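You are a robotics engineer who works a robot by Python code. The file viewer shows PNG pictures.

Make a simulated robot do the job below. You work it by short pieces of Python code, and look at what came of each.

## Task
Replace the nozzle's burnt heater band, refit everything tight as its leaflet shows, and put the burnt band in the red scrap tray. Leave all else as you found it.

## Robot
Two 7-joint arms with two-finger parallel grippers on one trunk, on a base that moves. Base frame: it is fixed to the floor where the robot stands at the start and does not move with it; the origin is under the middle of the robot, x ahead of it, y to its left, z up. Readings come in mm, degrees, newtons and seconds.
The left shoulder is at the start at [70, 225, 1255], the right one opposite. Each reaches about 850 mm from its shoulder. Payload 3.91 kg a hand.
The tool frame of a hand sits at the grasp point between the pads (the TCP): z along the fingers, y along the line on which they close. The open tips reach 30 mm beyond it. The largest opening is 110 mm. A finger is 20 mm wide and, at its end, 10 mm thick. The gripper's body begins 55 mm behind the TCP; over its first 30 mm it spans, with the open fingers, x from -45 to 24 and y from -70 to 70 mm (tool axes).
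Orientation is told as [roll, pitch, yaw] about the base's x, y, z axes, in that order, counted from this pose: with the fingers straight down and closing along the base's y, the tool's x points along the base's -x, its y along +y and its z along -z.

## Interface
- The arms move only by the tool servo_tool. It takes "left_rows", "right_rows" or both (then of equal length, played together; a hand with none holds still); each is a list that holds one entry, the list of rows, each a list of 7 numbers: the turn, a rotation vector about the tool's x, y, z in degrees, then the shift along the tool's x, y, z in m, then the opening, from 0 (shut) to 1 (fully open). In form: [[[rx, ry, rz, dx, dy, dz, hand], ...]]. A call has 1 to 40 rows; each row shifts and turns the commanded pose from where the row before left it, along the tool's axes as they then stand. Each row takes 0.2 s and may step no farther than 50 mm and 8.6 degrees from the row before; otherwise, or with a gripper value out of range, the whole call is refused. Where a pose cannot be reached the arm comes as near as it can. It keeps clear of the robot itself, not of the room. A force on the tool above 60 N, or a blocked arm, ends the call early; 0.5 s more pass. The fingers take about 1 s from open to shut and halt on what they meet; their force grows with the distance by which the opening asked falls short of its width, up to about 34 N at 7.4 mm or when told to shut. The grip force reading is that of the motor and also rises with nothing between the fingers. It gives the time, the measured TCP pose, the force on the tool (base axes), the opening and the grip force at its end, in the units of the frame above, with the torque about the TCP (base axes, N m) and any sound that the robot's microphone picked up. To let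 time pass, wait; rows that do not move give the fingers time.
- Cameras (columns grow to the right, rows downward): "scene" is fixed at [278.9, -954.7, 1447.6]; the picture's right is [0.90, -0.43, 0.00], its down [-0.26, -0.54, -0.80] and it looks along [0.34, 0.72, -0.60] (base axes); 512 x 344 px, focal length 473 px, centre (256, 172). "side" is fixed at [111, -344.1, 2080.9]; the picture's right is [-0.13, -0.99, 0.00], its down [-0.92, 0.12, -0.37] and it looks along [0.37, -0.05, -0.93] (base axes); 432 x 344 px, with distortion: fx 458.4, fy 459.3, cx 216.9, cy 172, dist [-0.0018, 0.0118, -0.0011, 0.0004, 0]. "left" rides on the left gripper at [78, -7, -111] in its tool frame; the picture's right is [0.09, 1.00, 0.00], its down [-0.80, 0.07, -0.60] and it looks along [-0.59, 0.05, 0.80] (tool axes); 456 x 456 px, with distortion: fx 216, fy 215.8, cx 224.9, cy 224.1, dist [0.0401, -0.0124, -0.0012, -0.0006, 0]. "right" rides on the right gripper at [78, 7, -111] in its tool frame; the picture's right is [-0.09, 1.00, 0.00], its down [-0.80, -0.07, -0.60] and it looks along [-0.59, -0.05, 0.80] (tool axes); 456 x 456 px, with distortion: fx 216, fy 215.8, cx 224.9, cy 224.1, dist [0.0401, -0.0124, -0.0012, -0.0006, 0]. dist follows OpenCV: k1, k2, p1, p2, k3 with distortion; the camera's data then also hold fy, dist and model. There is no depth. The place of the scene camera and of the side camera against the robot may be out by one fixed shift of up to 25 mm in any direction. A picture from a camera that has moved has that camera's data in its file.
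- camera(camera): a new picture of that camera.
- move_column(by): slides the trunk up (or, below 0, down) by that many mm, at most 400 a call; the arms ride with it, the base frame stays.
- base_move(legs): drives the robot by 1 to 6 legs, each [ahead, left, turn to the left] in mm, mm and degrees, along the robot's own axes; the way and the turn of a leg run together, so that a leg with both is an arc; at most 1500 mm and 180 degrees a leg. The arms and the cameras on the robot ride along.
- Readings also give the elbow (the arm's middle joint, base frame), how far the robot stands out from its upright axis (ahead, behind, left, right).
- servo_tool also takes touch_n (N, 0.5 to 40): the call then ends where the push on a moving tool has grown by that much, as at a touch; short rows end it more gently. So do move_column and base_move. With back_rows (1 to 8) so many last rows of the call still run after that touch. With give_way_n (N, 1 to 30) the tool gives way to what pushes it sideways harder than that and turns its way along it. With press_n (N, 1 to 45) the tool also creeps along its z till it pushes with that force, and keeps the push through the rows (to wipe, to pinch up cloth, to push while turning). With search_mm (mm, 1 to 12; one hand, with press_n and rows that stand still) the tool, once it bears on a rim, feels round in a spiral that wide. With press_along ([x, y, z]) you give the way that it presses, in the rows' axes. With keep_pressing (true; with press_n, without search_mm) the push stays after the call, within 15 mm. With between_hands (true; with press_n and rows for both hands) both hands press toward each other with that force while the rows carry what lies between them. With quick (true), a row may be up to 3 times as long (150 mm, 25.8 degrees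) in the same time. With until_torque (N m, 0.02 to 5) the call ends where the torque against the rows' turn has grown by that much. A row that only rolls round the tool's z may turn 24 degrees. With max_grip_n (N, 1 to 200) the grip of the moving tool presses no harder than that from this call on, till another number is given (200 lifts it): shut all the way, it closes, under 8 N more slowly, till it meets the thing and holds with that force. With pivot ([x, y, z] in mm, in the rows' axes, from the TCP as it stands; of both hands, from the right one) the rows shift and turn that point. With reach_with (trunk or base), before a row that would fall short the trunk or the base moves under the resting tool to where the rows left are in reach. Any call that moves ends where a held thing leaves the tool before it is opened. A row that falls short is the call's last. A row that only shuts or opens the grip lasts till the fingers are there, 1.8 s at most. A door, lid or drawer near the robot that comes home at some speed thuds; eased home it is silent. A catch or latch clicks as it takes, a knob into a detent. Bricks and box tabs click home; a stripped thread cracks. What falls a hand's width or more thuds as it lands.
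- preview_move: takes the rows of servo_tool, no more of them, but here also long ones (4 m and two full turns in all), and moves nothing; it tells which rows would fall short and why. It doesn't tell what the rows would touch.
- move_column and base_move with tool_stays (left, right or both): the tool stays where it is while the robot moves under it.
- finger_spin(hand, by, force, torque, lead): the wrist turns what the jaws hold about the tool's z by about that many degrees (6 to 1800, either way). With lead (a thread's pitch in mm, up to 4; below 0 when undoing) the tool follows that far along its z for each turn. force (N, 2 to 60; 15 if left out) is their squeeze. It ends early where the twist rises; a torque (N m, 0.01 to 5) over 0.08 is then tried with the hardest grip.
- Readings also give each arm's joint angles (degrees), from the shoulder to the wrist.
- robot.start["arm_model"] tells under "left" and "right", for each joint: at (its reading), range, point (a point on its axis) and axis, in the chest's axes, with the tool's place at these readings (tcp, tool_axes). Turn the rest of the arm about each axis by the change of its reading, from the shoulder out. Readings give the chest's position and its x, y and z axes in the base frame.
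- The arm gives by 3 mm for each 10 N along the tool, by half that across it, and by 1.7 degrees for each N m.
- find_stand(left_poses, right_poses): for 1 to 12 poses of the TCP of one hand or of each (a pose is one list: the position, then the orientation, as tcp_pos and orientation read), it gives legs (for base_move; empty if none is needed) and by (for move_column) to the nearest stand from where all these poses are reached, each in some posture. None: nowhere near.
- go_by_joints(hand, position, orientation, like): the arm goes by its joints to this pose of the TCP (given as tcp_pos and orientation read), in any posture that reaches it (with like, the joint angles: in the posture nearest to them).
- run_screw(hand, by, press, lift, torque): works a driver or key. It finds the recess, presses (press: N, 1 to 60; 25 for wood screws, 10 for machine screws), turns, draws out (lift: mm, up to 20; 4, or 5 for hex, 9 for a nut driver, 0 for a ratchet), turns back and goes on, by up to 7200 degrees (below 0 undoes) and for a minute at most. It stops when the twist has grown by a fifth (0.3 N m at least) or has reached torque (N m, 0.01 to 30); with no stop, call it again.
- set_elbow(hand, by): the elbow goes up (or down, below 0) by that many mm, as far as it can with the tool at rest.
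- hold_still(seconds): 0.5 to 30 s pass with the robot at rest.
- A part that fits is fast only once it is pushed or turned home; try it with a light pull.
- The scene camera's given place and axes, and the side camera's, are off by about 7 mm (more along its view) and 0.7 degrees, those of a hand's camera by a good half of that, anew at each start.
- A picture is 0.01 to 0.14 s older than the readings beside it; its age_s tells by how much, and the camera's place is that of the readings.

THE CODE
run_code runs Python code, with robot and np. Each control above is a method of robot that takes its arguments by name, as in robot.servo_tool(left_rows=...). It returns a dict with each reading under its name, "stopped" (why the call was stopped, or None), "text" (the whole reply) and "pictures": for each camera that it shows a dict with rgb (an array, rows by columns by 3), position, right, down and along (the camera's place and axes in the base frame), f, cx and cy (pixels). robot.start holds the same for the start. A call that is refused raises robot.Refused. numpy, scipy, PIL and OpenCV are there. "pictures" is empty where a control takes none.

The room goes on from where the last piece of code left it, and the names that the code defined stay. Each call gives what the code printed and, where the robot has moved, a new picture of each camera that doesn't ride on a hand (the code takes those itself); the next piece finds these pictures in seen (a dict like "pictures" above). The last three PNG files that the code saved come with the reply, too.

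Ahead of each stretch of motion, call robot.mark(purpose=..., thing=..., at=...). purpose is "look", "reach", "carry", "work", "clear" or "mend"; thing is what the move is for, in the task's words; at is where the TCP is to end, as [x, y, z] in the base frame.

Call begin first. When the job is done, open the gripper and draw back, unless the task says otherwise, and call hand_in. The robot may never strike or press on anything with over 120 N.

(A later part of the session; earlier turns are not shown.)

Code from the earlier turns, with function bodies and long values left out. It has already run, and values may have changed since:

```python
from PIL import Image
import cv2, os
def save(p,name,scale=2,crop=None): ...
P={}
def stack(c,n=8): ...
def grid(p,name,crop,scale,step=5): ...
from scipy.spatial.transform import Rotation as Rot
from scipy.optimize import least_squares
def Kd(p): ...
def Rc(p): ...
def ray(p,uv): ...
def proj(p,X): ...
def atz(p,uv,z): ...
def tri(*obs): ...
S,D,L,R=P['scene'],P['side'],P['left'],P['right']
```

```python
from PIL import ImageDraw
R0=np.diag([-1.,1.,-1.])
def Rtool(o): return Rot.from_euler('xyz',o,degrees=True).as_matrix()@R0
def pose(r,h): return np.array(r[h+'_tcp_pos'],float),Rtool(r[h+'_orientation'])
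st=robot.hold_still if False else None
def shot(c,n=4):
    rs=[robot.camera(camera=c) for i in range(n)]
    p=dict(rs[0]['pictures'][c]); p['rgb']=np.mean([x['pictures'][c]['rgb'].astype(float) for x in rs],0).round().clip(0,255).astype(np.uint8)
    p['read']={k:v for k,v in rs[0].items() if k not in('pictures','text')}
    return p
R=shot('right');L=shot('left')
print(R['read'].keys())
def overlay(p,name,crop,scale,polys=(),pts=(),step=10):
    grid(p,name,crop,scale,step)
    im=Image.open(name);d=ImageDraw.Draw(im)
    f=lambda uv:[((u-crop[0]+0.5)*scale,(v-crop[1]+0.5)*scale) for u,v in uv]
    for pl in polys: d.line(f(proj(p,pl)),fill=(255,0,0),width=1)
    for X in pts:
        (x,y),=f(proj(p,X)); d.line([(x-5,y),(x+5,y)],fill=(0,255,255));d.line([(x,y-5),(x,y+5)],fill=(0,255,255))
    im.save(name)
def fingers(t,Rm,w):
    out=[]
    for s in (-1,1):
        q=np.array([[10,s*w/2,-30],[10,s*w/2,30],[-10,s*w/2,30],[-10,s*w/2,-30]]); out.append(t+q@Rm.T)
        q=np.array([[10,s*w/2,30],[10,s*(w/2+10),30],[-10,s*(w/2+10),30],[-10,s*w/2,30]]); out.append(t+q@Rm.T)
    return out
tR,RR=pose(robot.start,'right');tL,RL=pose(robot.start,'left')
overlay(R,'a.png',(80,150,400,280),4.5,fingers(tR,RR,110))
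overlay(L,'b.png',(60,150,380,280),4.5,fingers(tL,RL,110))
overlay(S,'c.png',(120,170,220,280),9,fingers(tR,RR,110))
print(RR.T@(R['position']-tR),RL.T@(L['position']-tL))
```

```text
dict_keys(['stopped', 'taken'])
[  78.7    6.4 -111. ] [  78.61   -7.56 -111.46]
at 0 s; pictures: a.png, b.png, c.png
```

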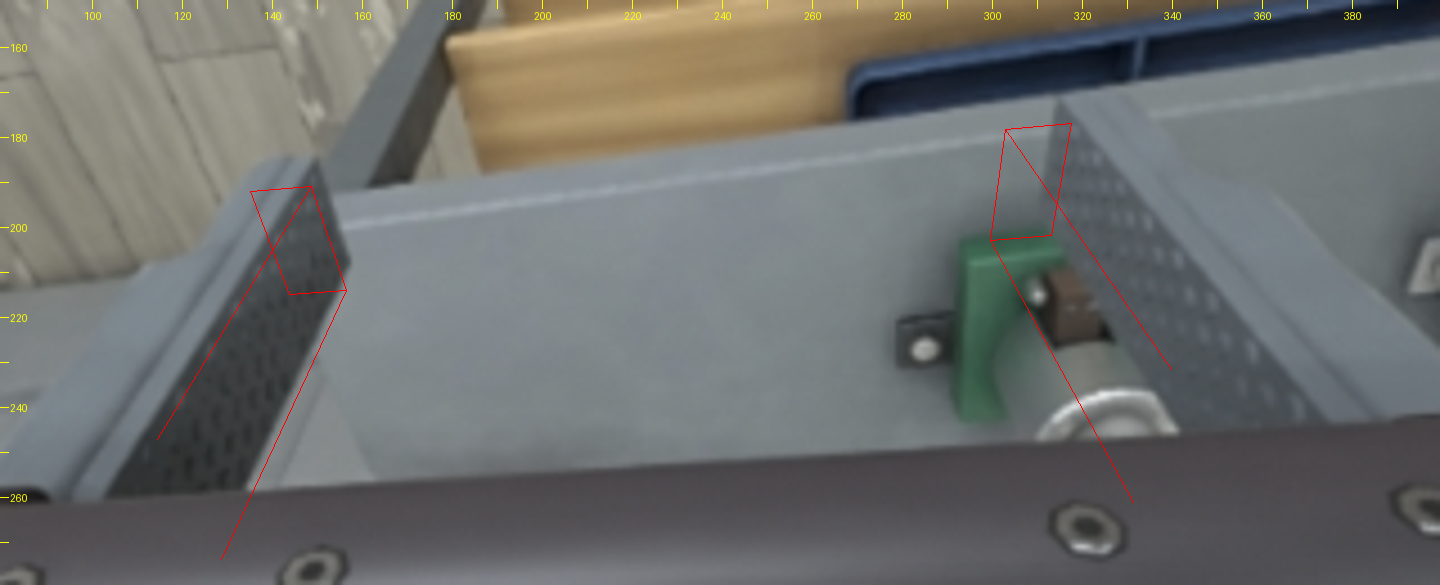

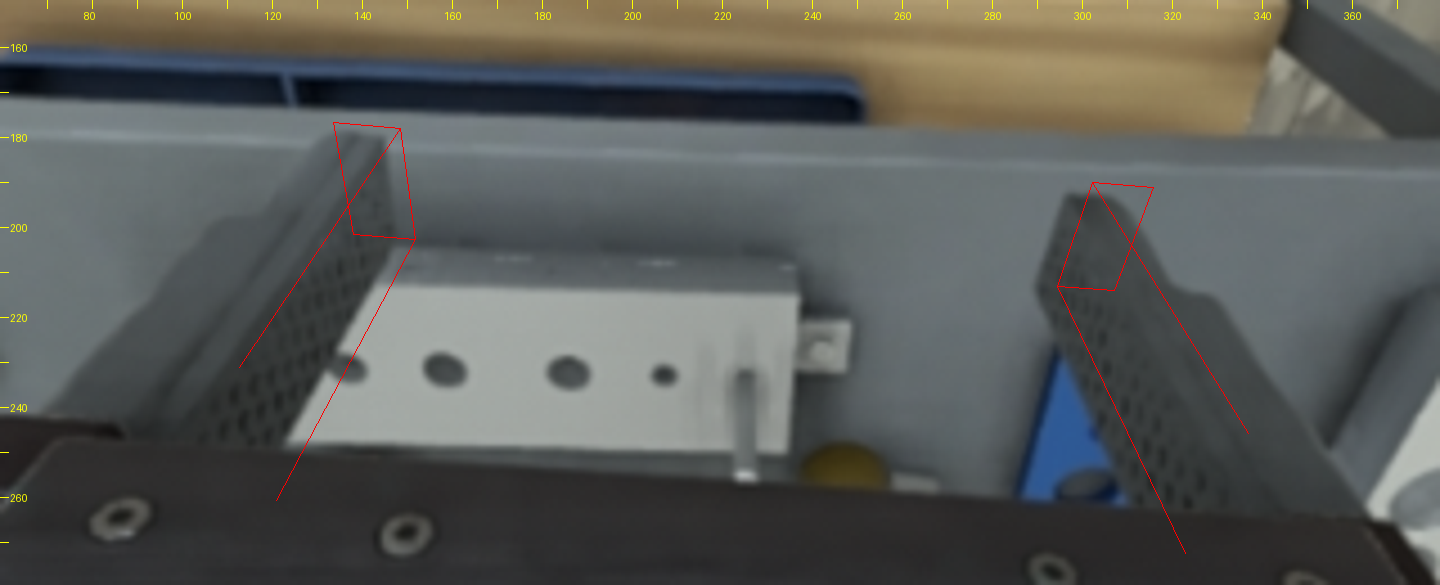

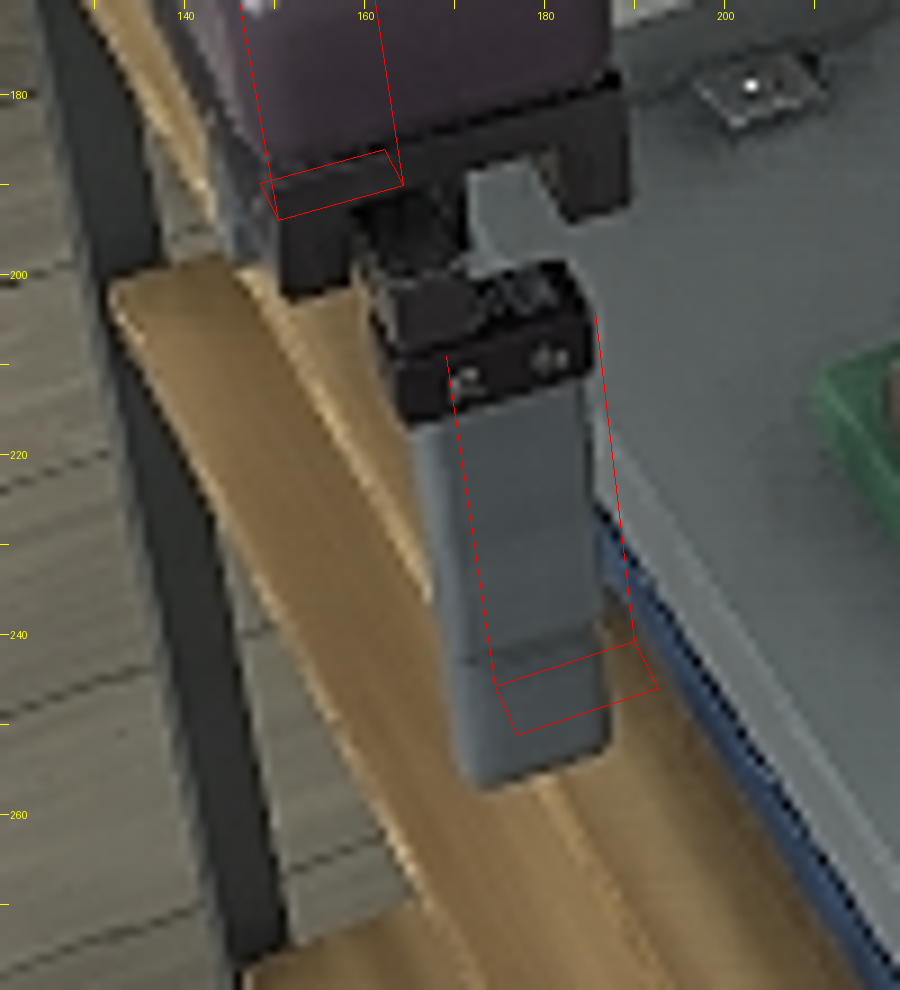

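```python
last=dict(robot.start)
def show(r,hs=('right',)):
    print('t',r.get('t'),'stopped:',r['stopped'])
    for h in hs:
        print(h,r[h+'_tcp_pos'],r[h+'_orientation'],'F',r[h+'_wrist_force'],'M',r[h+'_moment'],'w',r[h+'_grip_width'],'gf',r[h+'_grip_force'],'j',r[h+'_joint angles'])
    extra={k:v for k,v in r.items() if not k.startswith(('left_','right_')) and k not in('t','stopped','text','pictures','trunk travel left (down, up)','robot x, y, heading','stands out','chest position','chest axes','arm_model')}
    if extra: print(extra)
grip={'left':1.0,'right':1.0}
def mkrows(t0,Rm0,way,g0,g1=None,step=35.,ang=7.5,n=None,ease=True,grange=(0,1),rnd=25.):
    """way: list of (pos, yaw or None); polyline with rounded corners, eased"""
    pts=[np.array(t0,float)]+[np.array(w[0],float) for w in way]
    y0=Rot.from_matrix(Rm0@R0.T).as_euler('xyz',degrees=True)
    oris=[y0]
    for w in way:
        o=w[1]
        if o is None: o=oris[-1]
        elif np.isscalar(o): o=np.array([0,0,o],float)
        oris.append(np.array(o,float))
    # unwrap start yaw to the first target
    oris[0]=oris[0].copy()
    if way[0][1] is not None: oris[0][2]+=360*np.round((oris[1][2]-oris[0][2])/360)
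    Q=np.hstack([np.array(pts),np.array(oris)*(step/ang)])
    seg=np.maximum(np.linalg.norm(np.diff(Q[:,:3],axis=0),axis=1),np.linalg.norm(np.diff(Q[:,3:],axis=0),axis=1))+1e-6
    s=np.r_[0,np.cumsum(seg)];Lt=s[-1]
    ss=np.linspace(0,Lt,800);C=np.array([np.interp(ss,s,Q[:,i]) for i in range(6)]).T
    if len(way)>1 and rnd>0:
        k=max(1,min(390,int(rnd/Lt*800)))
        pad=np.vstack([2*C[0]-C[k:0:-1],C,2*C[-1]-C[-2:-k-2:-1]])
        ker=np.ones(2*k+1)/(2*k+1); C=np.array([np.convolve(pad[:,i],ker,'valid') for i in range(6)]).T
    if n is None: n=max(2,int(np.ceil(Lt/step))+(2 if ease else 0))
    wts=np.ones(n)
    if ease and n>=5: wts[0]=wts[-1]=0.3; wts[1]=wts[-2]=0.75
    elif ease and n>=3: wts[0]=wts[-1]=0.55
    u=np.cumsum(wts)/wts.sum()
    rows=[];t=np.array(t0,float);Rm=Rm0
    if g1 is None:g1=g0
    for i,ui in enumerate(u):
        q=np.array([np.interp(ui*Lt,ss,C[:,j]) for j in range(6)])
        Rn=Rtool(q[3:]/(step/ang))
        rv=Rot.from_matrix(Rm.T@Rn).as_rotvec(degrees=True); d=Rm.T@(q[:3]-t)/1000
        a=np.clip(((i+1)/n-grange[0])/(grange[1]-grange[0]),0,1)
        rows.append([*map(float,rv),*map(float,d),float(g0+(g1-g0)*a)]); t=q[:3];Rm=Rn
    return rows
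def servo(**kw):
    global last
    r=robot.servo_tool(**kw); last=r
    for h in('left','right'):
        if h+'_rows' in kw: grip[h]=kw[h+'_rows'][0][-1][6]
    return r
def go(h,way,g=None,kw={},**k):
    t0,Rm0=pose(last,h)
    rows=mkrows(t0,Rm0,way,grip[h],g,**k)
    r=servo(**{h+'_rows':[rows]},**kw); show(r,(h,)); return r
V={}
def snap(name,c,n=4):
    p=shot(c,n); p['cam']=c
    if c in('left','right'): p['t'],p['R']=pose(last,c); p['w']=last[c+'_grip_width']
    p['last']={k:v for k,v in last.items() if k not in('pictures','text')}
    V[name]=p; return p
snap('R0','right');snap('L0','left');snap('S0','scene',8);snap('D0','side',8)
robot.mark(purpose='reach',thing="nozzle's tip",at=[528,-352,1030])
go('right',[([467,-406,1045],0)],g=0.8)
snap('R1','right');snap('S1','scene');snap('D1','side')
save(V['R1'],'a.png',2.5,(0,0,456,300))
print(last['text'])
```

```text
t 2.4 stopped: None
right [465.9, -405.9, 1047.1] [0.1, -0.1, -0.2] F [0.4, -0.5, 0.8] M [0.0, -0.02, 0.02] w 87.7 gf 0.0 j [-30.8, 129.5, 16.2, 101.4, -62.1, 28.1, 125.1]
{"right joints allow a turn about the tool's z of": [50.0, -310.0]}
t: 2.4
left_tcp_pos: [374.4, -31.5, 1031.5]
left_orientation: [0.0, 0.1, 0.1]
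left_wrist_force: [-0.4, 0.8, 0.2]
left_moment: [0.01, 0.04, -0.04]
left_grip_width: 110.1
left_grip_force: 0.2
left_joint angles: [114.5, 8.2, -105.4, 108.6, -71.1, 19.2, -169.8]
left_elbow: [344.7, 248.9, 1374.5]
right_tcp_pos: [465.9, -405.9, 1047.1]
right_orientation: [0.1, -0.1, -0.2]
right_wrist_force: [0.4, -0.5, 0.8]
right_moment: [0.0, -0.02, 0.02]
right_grip_width: 87.7
right_grip_force: 0.0
right_joint angles: [-30.8, 129.5, 16.2, 101.4, -62.1, 28.1, 125.1]
right_elbow: [187.5, -453.3, 1411.6]
right joints allow a turn about the tool's z of: [50.0, -310.0]
trunk travel left (down, up): [-750.0, 190.0]
robot x, y, heading: [-0.5, -2.9, -0.0]
stands out: [516.0, 265.0, 312.0, 533.0]
chest position: [5.3, -2.1, 1255.9]
chest axes: [[1.0, 0.0, -0.0037], [0.0, 1.0, 0.0019], [0.0037, -0.0019, 1.0]]
at 2 s; pictures: scene, side, a.png
```

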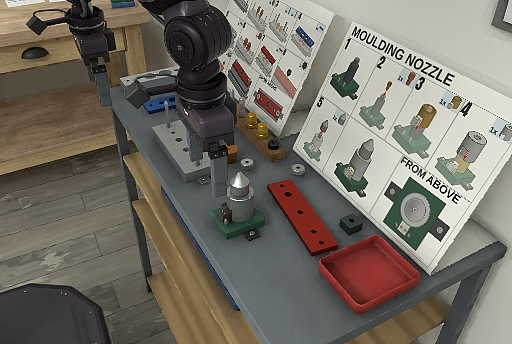

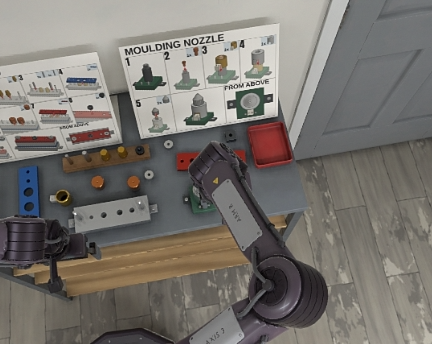

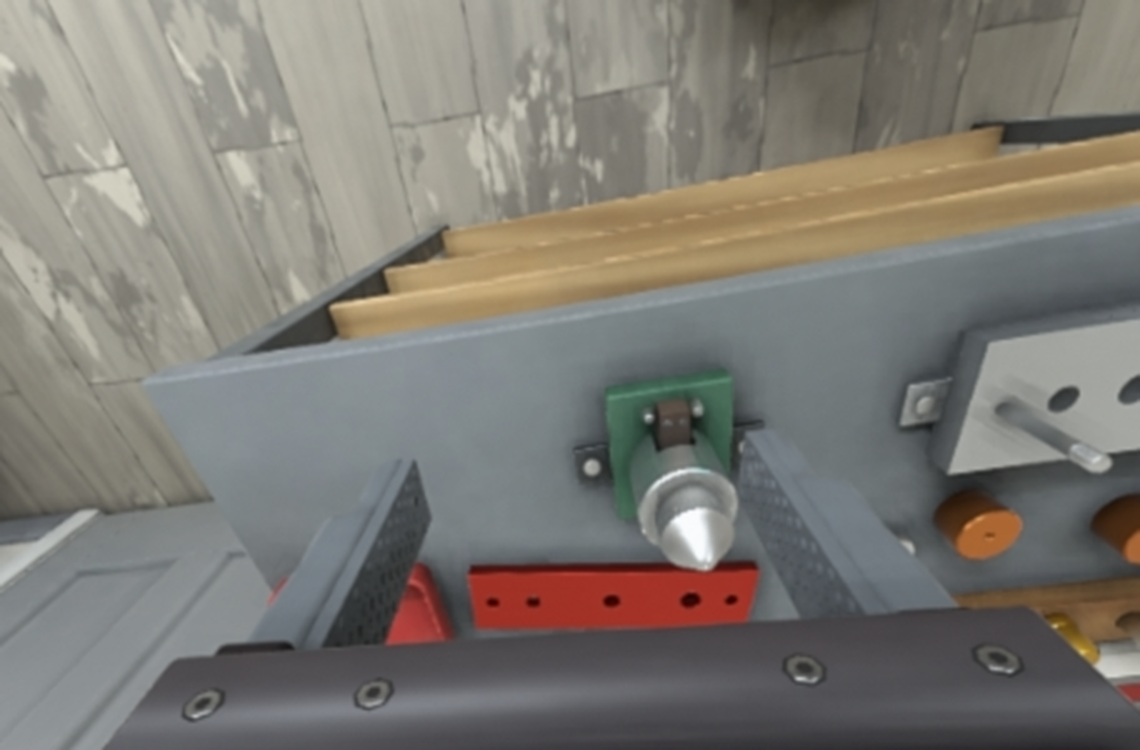

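```python
go('right',[([527,-352,1022],0)],g=0.58)
snap('R2','right');snap('S2','scene');snap('D2','side')
grid(V['R1'],'a.png',(140,130,420,270),5.5,10)
grid(V['R2'],'b.png',(130,100,410,270),5.5,10)
```

```text
t 3.7 stopped: None
right [526.0, -351.8, 1021.9] [-0.1, 0.2, 0.1] F [0.2, -0.1, 0.6] M [0.01, 0.01, 0.0] w 63.5 gf 0.1 j [-47.3, 139.2, 27.8, 91.7, -58.0, 29.7, 132.0]
{"right joints allow a turn about the tool's z of": [50.0, -310.0]}
at 4 s; pictures: scene, side, a.png, b.png
```

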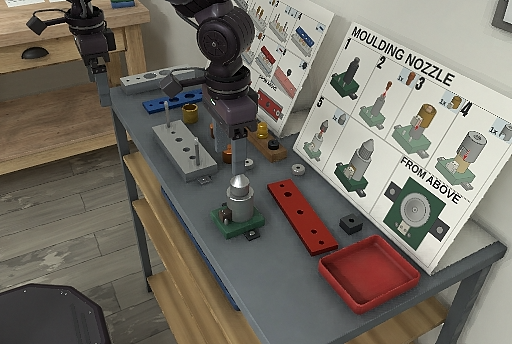

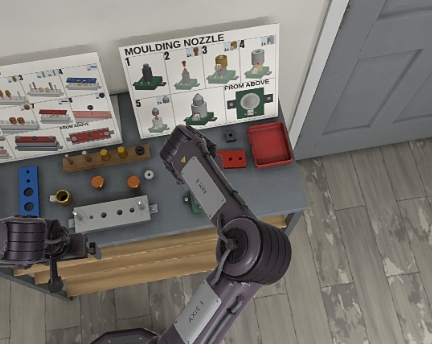

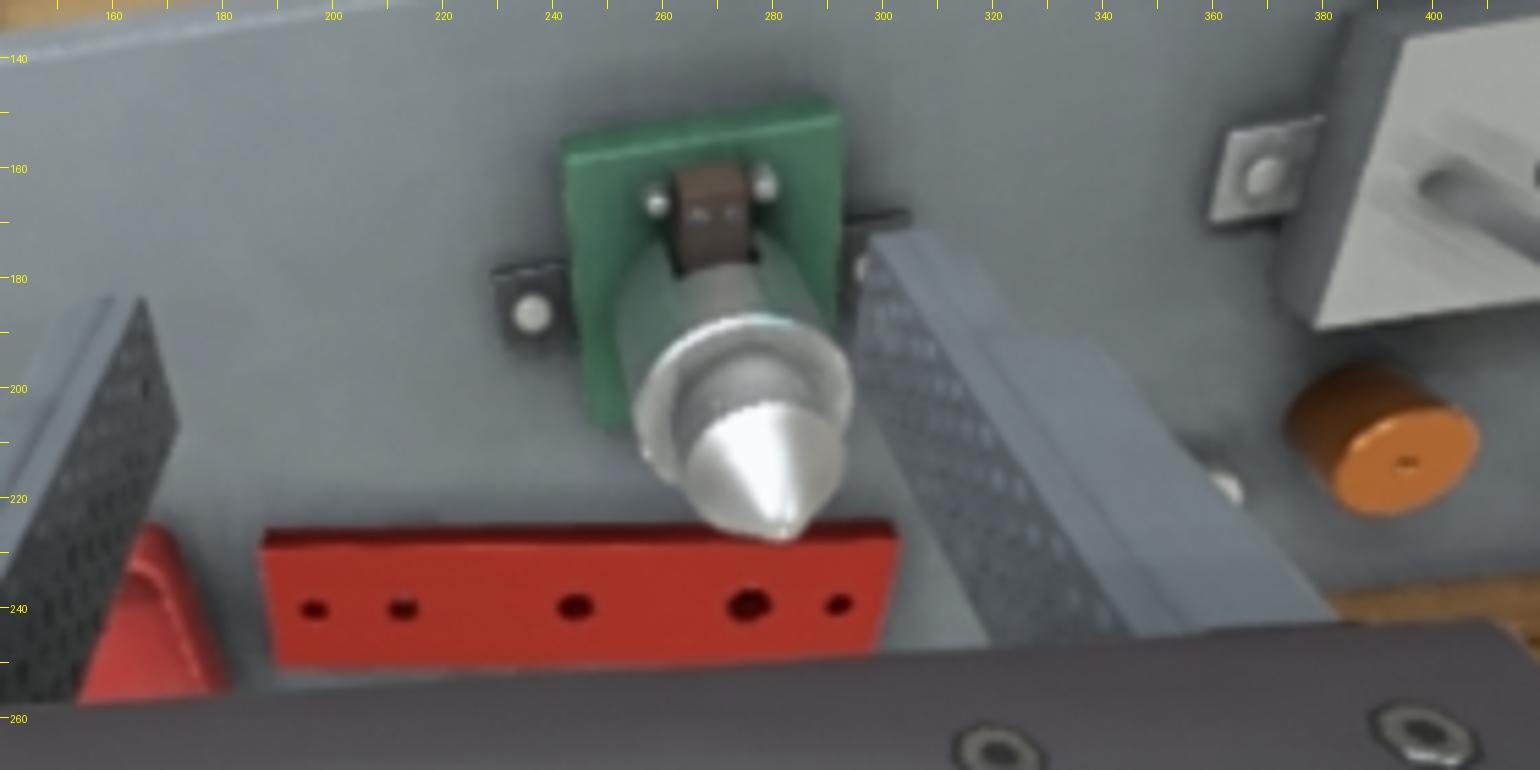

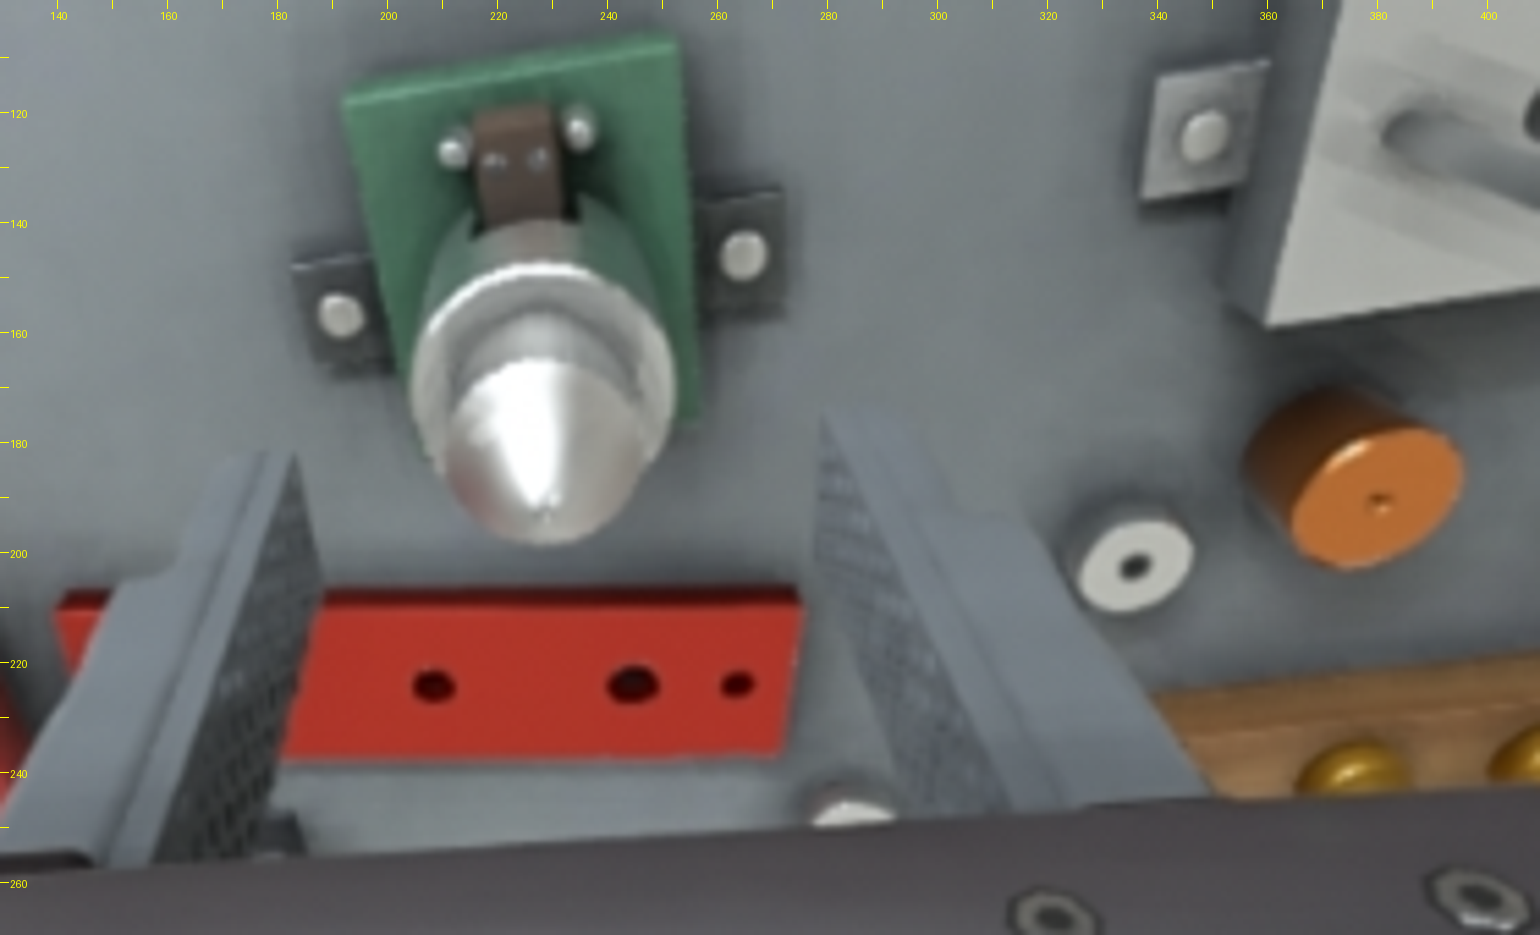

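```python
grid(V['S0'],'a.png',(195,130,370,265),8,5)
grid(V['D0'],'b.png',(120,125,300,225),8,5)
grid(V['S2'],'c.png',(140,90,270,200),10,5)
```

```text
at 4 s; pictures: a.png, b.png, c.png
```

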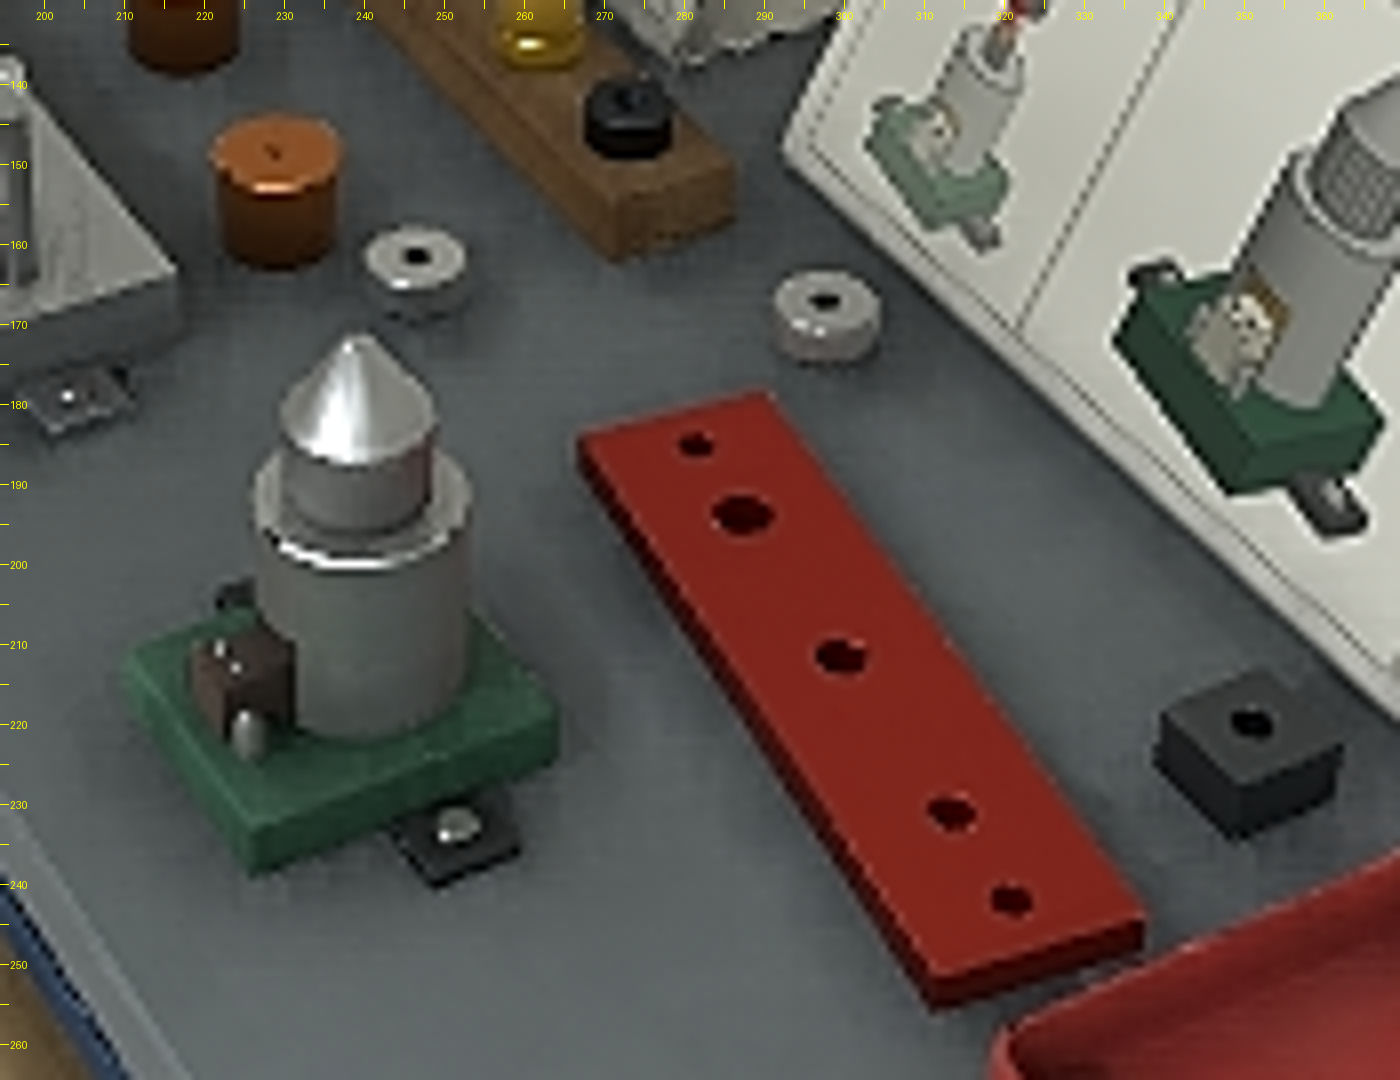

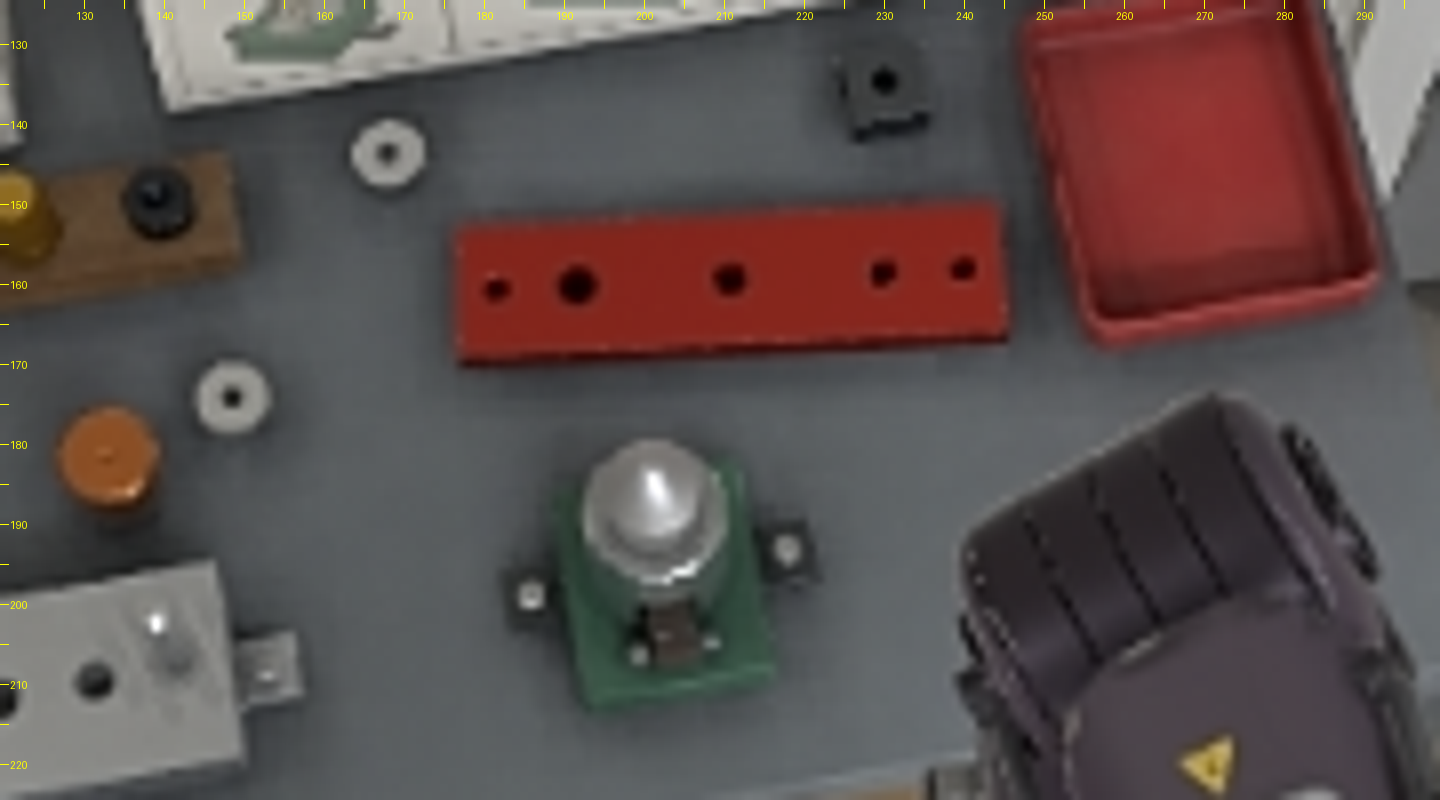

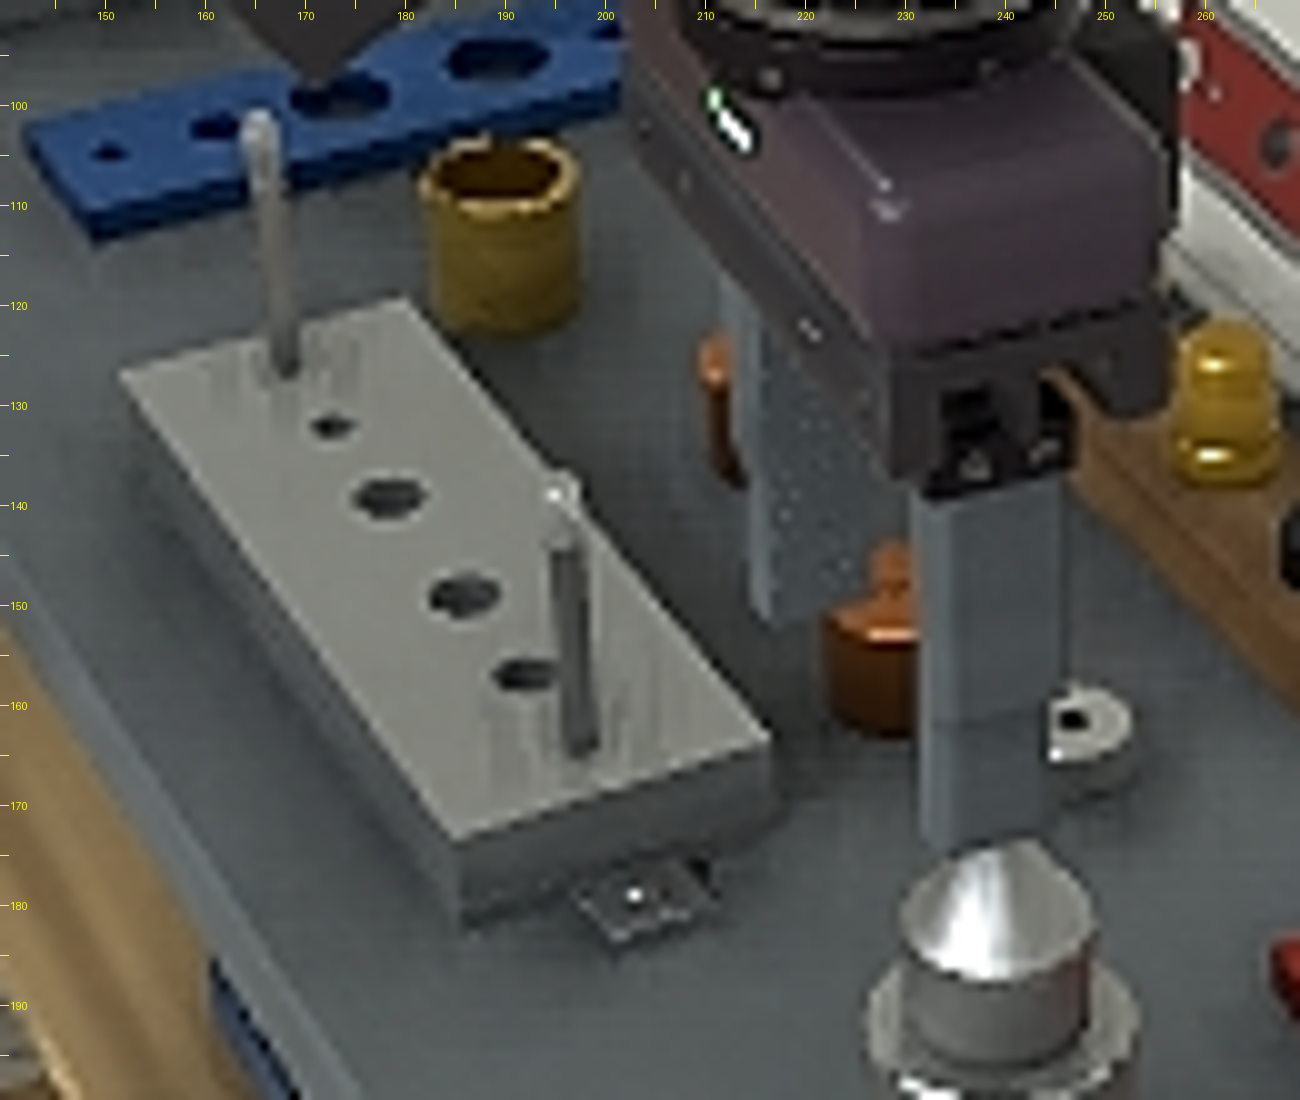

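```python
OBS=[] # (view, name, uv, sigma)
def add(view,crop0,scale,d,sig=0.4):
    for k,xy in d.items():
        s=xy[2] if len(xy)>2 else sig
        OBS.append((view,k,np.array([crop0[0]+xy[0]/scale-0.5,crop0[1]+xy[1]/scale-0.5]),s))
add('R1',(140,130),5.5,dict(scR=(532,313),pscR=(1266,176),pinR=(657,203,.7),pinL=(766,186,.7),or2=(1408,462),h5=(314,610),h4=(403,609),h3=(575,607),h2=(748,605),h1=(838,604),gFR=(1314,330,.7),gNR=(1405,38,.7),apex=(783,533,1),fLn=(141,296,.8),fLf=(180,425,.8),fRn=(868,236,.8),fRf=(853,385,1.2)))
add('R2',(130,100),5.5,dict(scR=(341,316),scL=(743,255),pscR=(1204,137),pinR=(452,152,.7),pinL=(579,131,.7),or2=(1380,503),nut1=(1135,566),h3=(433,686),h2=(633,684),h1=(737,684),gFR=(1267,326,.7),apex=(546,508,1),fLn=(292,452,.8),fLf=(323,585,.8),fRn=(820,412,.8),fRf=(812,560,1.2)))
add('R0',(260,160),6,dict(scR=(152,405),pscR=(852,296),pinR=(303,331,.7),gFR=(897,433,.7),gNR=(1003,206,.7),g4=(1142,303)))
add('R0',(80,150),4.5,dict(fLn=(316,157,.8),fLf=(351,262,.8),fRn=(1058,97,.8),fRf=(1044,210,1.2)))
add('R1',(0,0),2.5,dict(g4=(1063,399,.6)))
add('S0',(195,130),8,dict(scR=(459,824),or2=(274,152),nut1=(417,257),nut2=(825,301),h1=(696,445),h2=(742,514),h3=(841,656),h4=(951,812),h5=(1011,901),blk=(1251,722),gFR=(178,270,.6),apex=(357,343,.8)))
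add('D0',(120,125),8,dict(scR=(787,548),scL=(531,595),or2=(107,456),nut1=(232,397),nut2=(388,152),h1=(497,289),h2=(577,285),h3=(730,278),h4=(883,272),h5=(963,268),blk=(884,80),gFR=(215,561,.6),gNR=(246,760,.6),g4=(94,681),pscR=(268,668,.7),pinL=(639,656,.7),pinR=(711,643,.7)))
add('S2',(140,90),10,dict(g1=(331,426),g2=(389,498),g3=(464,595),g4=(524,675),gFR=(771,737,.6),gNR=(457,838,.6),gNL=(117,374,.6),gFL=(404,296,.6),band=(500,174,.5)))
add('D0',(40,175),14,dict(g1=(719,592),g2=(893,561),gFL=(472,460,.6),gNL=(500,812,.6),band=(315,296,.5)))
add('D0',(0,110),5,dict(g3=(597,511,.5)))
add('L0',(60,150),4.5,dict(g1=(664,375),g2=(568,372),g3=(445,370),g4=(347,368,.7),gNL=(799,293,.7),gFL=(787,454,.7),fLn=(384,136,.8),fLf=(394,243,1.2),fRn=(1066,194,.8),fRf=(1036,290,.8)))
add('L0',(0,160),4,dict(scL=(188,270),pinL=(14,220,1)))
# near finger tip's outer end in the scene camera
add('S2',(140,90),10,dict(oRm=(990,842,1.5)))
add('S0',(120,170),9,dict(oRm=(543,772,1.0)))
CAMS=['scene','side','left','right']
def corr(p,c):
    """camera with correction c=(rotvec in camera axes [deg], shift in camera axes [mm])"""
    q=dict(p);Rm=Rc(p); Rn=Rot.from_rotvec(c[:3],degrees=True).as_matrix().T@Rm
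    q['right'],q['down'],q['along']=Rn; q['position']=np.array(p['position'])+Rm.T@c[3:6]; return q
def fpt(p,k,fp):
    if k=='oRm':
        t,Rm=pose(p['last'],'right'); return t+Rm@np.array([0,-(p['last']['right_grip_width']/2+9),30+fp[0]])
    s=-1 if k[1]=='L' else 1
    return p['t']+p['R']@np.array([(10+fp[1])*(1 if k[2]=='n' else -1),s*(p['w']/2+fp[2]),30+fp[0]])
isf=lambda k:k in('fLn','fLf','fRn','fRf','oRm')
CAL={c:np.zeros(6) for c in CAMS}; LM={}
def BA(verbose=True):
    global CAL,LM,FP,COV
    names=sorted({k for v,k,u,s in OBS if not isf(k)})
    names=[k for k in names if len({v for v,kk,u,s in OBS if kk==k})>1]
    views=sorted({v for v,k,u,s in OBS if V[v]['cam'] in('left','right')})
    X0=[tri(*[(V[v],u) for v,kk,u,s in OBS if kk==k])[0] for k in names]
    x0=np.r_[np.concatenate([CAL[c] for c in CAMS]),np.zeros(3),np.ravel(X0),np.zeros(6*len(views))]
    nl=27+3*len(names)
    def res(x,det=False):
        out=[];dd=[]
        cal={c:x[6*i:6*i+6] for i,c in enumerate(CAMS)};fp=x[24:27]
        cams={}
        for v in {o[0] for o in OBS}:
            cams[v]=corr(V[v],cal[V[v]['cam']])
            if v in views: j=views.index(v); cams[v]=(cams[v],corr(cams[v],x[nl+6*j:nl+6*j+6]))
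            else: cams[v]=(cams[v],cams[v])
        for v,k,u,s in OBS:
            if isf(k): e=proj(cams[v][0],fpt(V[v],k,fp))[0]-u
            elif k in names: i=27+3*names.index(k); e=proj(cams[v][1],x[i:i+3])[0]-u
            else: continue
            out+=list(e/s);dd.append((v,k,e))
        for c in CAMS:
            hand=c in('left','right')
            out+=list(cal[c][:3]/(0.5 if hand else 0.8));out+=list(cal[c][3:]/(np.array([4,4,7]) if hand else 18))
        out+=list(fp/np.array([0.7,0.7,0.5]))
        out+=list((x[nl:].reshape(-1,6)/np.array([.08,.08,.08,.35,.35,.35])).ravel())
        return dd if det else np.array(out)
    sol=least_squares(res,x0,loss='soft_l1',f_scale=1.5)
    x=sol.x;CAL={c:x[6*i:6*i+6] for i,c in enumerate(CAMS)};FP=x[24:27]
    LM={k:x[27+3*i:30+3*i] for i,k in enumerate(names)}
    sd=np.sqrt(np.diag(np.linalg.inv(sol.jac.T@sol.jac)))
    if verbose:
        for i,c in enumerate(CAMS): print(c,CAL[c],'sd',sd[6*i:6*i+6])
        print('fp',FP,'cost',sol.cost)
        for i,k in enumerate(names): print(k,LM[k],sd[27+3*i:30+3*i])
        print([(v,k,e.round(1).tolist()) for v,k,e in res(x,True) if np.abs(e).max()>0.9])
def C(v): return corr(V[v],CAL[V[v]['cam']])
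BA()
```

```text
scene [ -0.45   0.57  -0.17   1.7  -14.98 -10.91] sd [0.3  0.3  0.33 4.33 4.25 5.52]
side [ 0.17 -0.09 -0.3  -0.67 -7.07 -5.16] sd [ 0.5   0.48  0.21 10.98 11.35  4.68]
left [-0.23  0.24 -0.25  2.78 -1.3  -2.8 ] sd [0.36 0.36 0.22 1.23 1.18 1.66]
right [-0.39  0.08 -0.13 -5.08  1.59  8.99] sd [0.34 0.26 0.18 0.79 1.04 1.67]
fp [ 0.   -0.32  0.29] cost 26.88287551792174
apex [ 543.09 -354.01  962.04] [1.51 0.85 2.32]
band [581.78  32.05 883.71] [2.53 2.5  3.9 ]
blk [ 721.89 -457.93  865.04] [2.55 1.71 3.41]
g1 [513.51 -43.94 873.36] [1.99 1.21 2.99]
g2 [515.85 -78.04 872.95] [1.85 1.15 2.79]
g3 [ 518.77 -121.36  872.93] [1.7  1.16 2.59]
g4 [ 520.94 -155.53  872.65] [1.53 1.23 2.39]
gFL [547.26   4.32 873.47] [2.47 1.73 3.52]
gFR [ 559.91 -199.65  873.32] [1.68 1.59 2.71]
gNL [474.8   -0.3  872.43] [2.24 1.58 3.66]
gNR [ 487.38 -205.28  874.07] [1.62 1.84 2.86]
h1 [ 657.63 -307.03  858.74] [1.9  1.2  2.65]
h2 [ 655.14 -336.09  859.01] [1.85 1.15 2.6 ]
h3 [ 651.2  -392.06  858.97] [1.78 1.15 2.54]
h4 [ 647.62 -447.99  858.54] [1.88 1.26 2.72]
h5 [ 645.62 -477.17  858.13] [1.89 1.31 2.76]
nut1 [ 625.21 -208.    862.82] [1.9  1.45 2.81]
nut2 [ 715.45 -272.08  862.64] [2.3  1.71 3.14]
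or2 [ 602.77 -164.09  877.06] [1.85 1.6  2.77]
pinL [ 507.91 -343.24  873.52] [1.46 0.96 3.32]
pinR [ 509.56 -368.63  874.04] [1.45 0.91 2.86]
pscR [ 525.3  -212.88  854.31] [1.53 1.46 2.79]
scL [ 540.84 -307.98  854.09] [1.6  0.98 3.25]
scR [ 546.76 -400.15  854.23] [1.3  0.96 2.04]
[('R1', 'apex', [0.1, -1.2]), ('R1', 'fLn', [-0.1, -1.6]), ('R1', 'fRn', [-0.2, -1.0]), ('R1', 'fRf', [-0.8, -2.3]), ('R2', 'apex', [-0.1, 1.0]), ('R2', 'fRf', [-0.8, -1.5]), ('R0', 'fLn', [1.1, 1.1]), ('R0', 'fLf', [1.1, 1.6]), ('R0', 'fRn', [1.5, 0.9]), ('R0', 'fRf', [0.0, 1.6])]
at 4 s; pictures: none, as the robot has not moved
```

```python
for v in ['R0','R1','R2','L0']:
    p=V[v];print(v,p['R'].T@(p['position']-p['t']),(Rc(p)@p['R']).round(4).tolist(),p['position'])
r=robot.camera(camera='right');print(r['text'],r['taken'],r['pictures']['right']['position'])
```

```text
R0 [  78.7    6.4 -111. ] [[-0.0897, 0.996, -0.0011], [-0.8023, -0.0728, -0.5924], [-0.5902, -0.0522, 0.8056]] [ 295.6 -481.5 1166.6]
R1 [  77.43    7.62 -111.22] [[-0.086, 0.9963, 0.0014], [-0.8014, -0.0684, -0.5942], [-0.5919, -0.0523, 0.8043]] [ 388.3 -398.2 1158.2]
R2 [  78.57    7.64 -110.24] [[-0.0878, 0.996, -0.0017], [-0.7995, -0.0715, -0.5964], [-0.5942, -0.0509, 0.8027]] [ 447.8 -344.1 1132.4]
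L0 [  78.61   -7.56 -111.46] [[0.0864, 0.9963, -0.0014], [-0.802, 0.0686, -0.5934], [-0.5911, 0.0526, 0.8049]] [ 296.3  -39.2 1142.9]
taken  [ 447.8 -344.1 1132.4]
at 4 s; pictures: none, as the robot has not moved
```

```python
def mount(h):
    s=1 if h=='right' else -1; a=np.radians(5*s); tl=np.arctan2(0.5942,0.8043)
    Rz=Rot.from_euler('z',a).as_matrix()
    A=np.array([[0,1,0],[-np.cos(tl),0,-np.sin(tl)],[-np.sin(tl),0,np.cos(tl)]])@Rz.T
    return Rz@np.array([78.5,0,-111.]),A
def fuse(p):
    if p['cam'] not in('left','right') or 'fused' in p: return
    pm,A=mount(p['cam'])
    U,_,Vt=np.linalg.svd(Rc(p).T@A+p['R']); Rm=U@Vt
    t=(p['t']+(np.array(p['position'])-Rm@pm))/2
    p['t_raw'],p['R_raw'],p['pos_raw'],p['Rc_raw']=p['t'],p['R'],p['position'],Rc(p)
    p['t'],p['R']=t,Rm; p['position']=t+Rm@pm; p['right'],p['down'],p['along']=A@Rm.T; p['fused']=True
for p in V.values(): fuse(p)
_snap=snap
def snap(name,c,n=4):
    p=_snap(name,c,n); fuse(p); return p
BA()
def circ(c,r,z,n=48):
    a=np.linspace(0,2*np.pi,n+1); return np.c_[c[0]+r*np.cos(a),c[1]+r*np.sin(a),np.full(n+1,z)]
c0=(LM['scL']+LM['scR'])/2;print(c0,np.degrees(np.arctan2(*(LM['scL']-LM['scR'])[[1,0]]))-90,np.degrees(np.arctan2(*(LM['pinL']-LM['pinR'])[[1,0]]))-90)
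cc=LM['apex']
polys=[circ(cc,22.5,863),circ(cc,22.5,915),circ(cc,15.5,917),circ(cc,15.5,940),circ(cc,3,962)]
overlay(C('R2'),'a.png',(170,100,290,210),9,polys)
overlay(C('R1'),'b.png',(220,135,320,240),9,polys)
overlay(C('S0'),'c.png',(200,160,280,250),11,polys)
```

```text
scene [ -0.46   0.61  -0.16   0.88 -14.85  -8.98] sd [0.3  0.3  0.32 4.28 4.16 5.41]
side [ 0.1  -0.06 -0.24 -0.61 -8.31 -4.46] sd [ 0.5   0.48  0.21 10.95 11.37  4.59]
left [-0.2   0.21 -0.21  2.36 -1.44 -3.65] sd [0.35 0.35 0.22 1.21 1.16 1.66]
right [-0.41 -0.12 -0.13 -4.09  1.46  8.63] sd [0.33 0.26 0.16 0.79 1.01 1.6 ]
fp [ 0.01 -0.34  0.38] cost 15.458824609866546
apex [ 542.94 -354.12  962.  ] [1.48 0.84 2.3 ]
band [581.9   31.34 883.5 ] [2.49 2.48 3.86]
blk [ 720.71 -458.46  865.91] [2.5  1.69 3.36]
g1 [513.66 -44.47 873.15] [1.96 1.19 2.95]
g2 [515.94 -78.62 872.84] [1.82 1.14 2.76]
g3 [ 518.77 -121.99  872.94] [1.68 1.15 2.55]
g4 [ 520.88 -156.19  872.68] [1.51 1.22 2.36]
gFL [547.46   3.81 873.21] [2.44 1.71 3.49]
gFR [ 559.68 -200.29  873.5 ] [1.65 1.58 2.68]
gNL [475.06  -0.7  872.03] [2.21 1.57 3.62]
gNR [ 487.31 -205.77  874.2 ] [1.6  1.83 2.84]
h1 [ 656.95 -307.78  859.31] [1.86 1.18 2.61]
h2 [ 654.42 -336.79  859.62] [1.81 1.14 2.55]
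h3 [ 650.4  -392.67  859.7 ] [1.74 1.14 2.49]
h4 [ 646.69 -448.5   859.37] [1.84 1.24 2.66]
h5 [ 644.63 -477.62  859.03] [1.84 1.29 2.69]
nut1 [ 624.78 -208.8   863.08] [1.86 1.43 2.77]
nut2 [ 714.69 -272.86  863.11] [2.27 1.7  3.1 ]
or2 [ 602.52 -164.9   877.19] [1.81 1.57 2.73]
pinL [ 507.39 -343.63  874.3 ] [1.43 0.94 3.28]
pinR [ 508.95 -368.96  875.12] [1.41 0.89 2.81]
pscR [ 525.03 -213.57  854.7 ] [1.5  1.44 2.76]
scL [ 540.36 -308.53  854.72] [1.56 0.96 3.2 ]
scR [ 546.17 -400.55  855.06] [1.26 0.94 1.99]
[('R1', 'apex', [0.0, -1.1]), ('R1', 'fRf', [-0.5, -1.3]), ('R2', 'fRf', [-0.2, -1.8]), ('R0', 'fRf', [-1.2, 0.8])]
[ 543.26 -354.54  854.89] 3.6117381404731077 3.529400742318785
at 4 s; pictures: a.png, b.png, c.png
```

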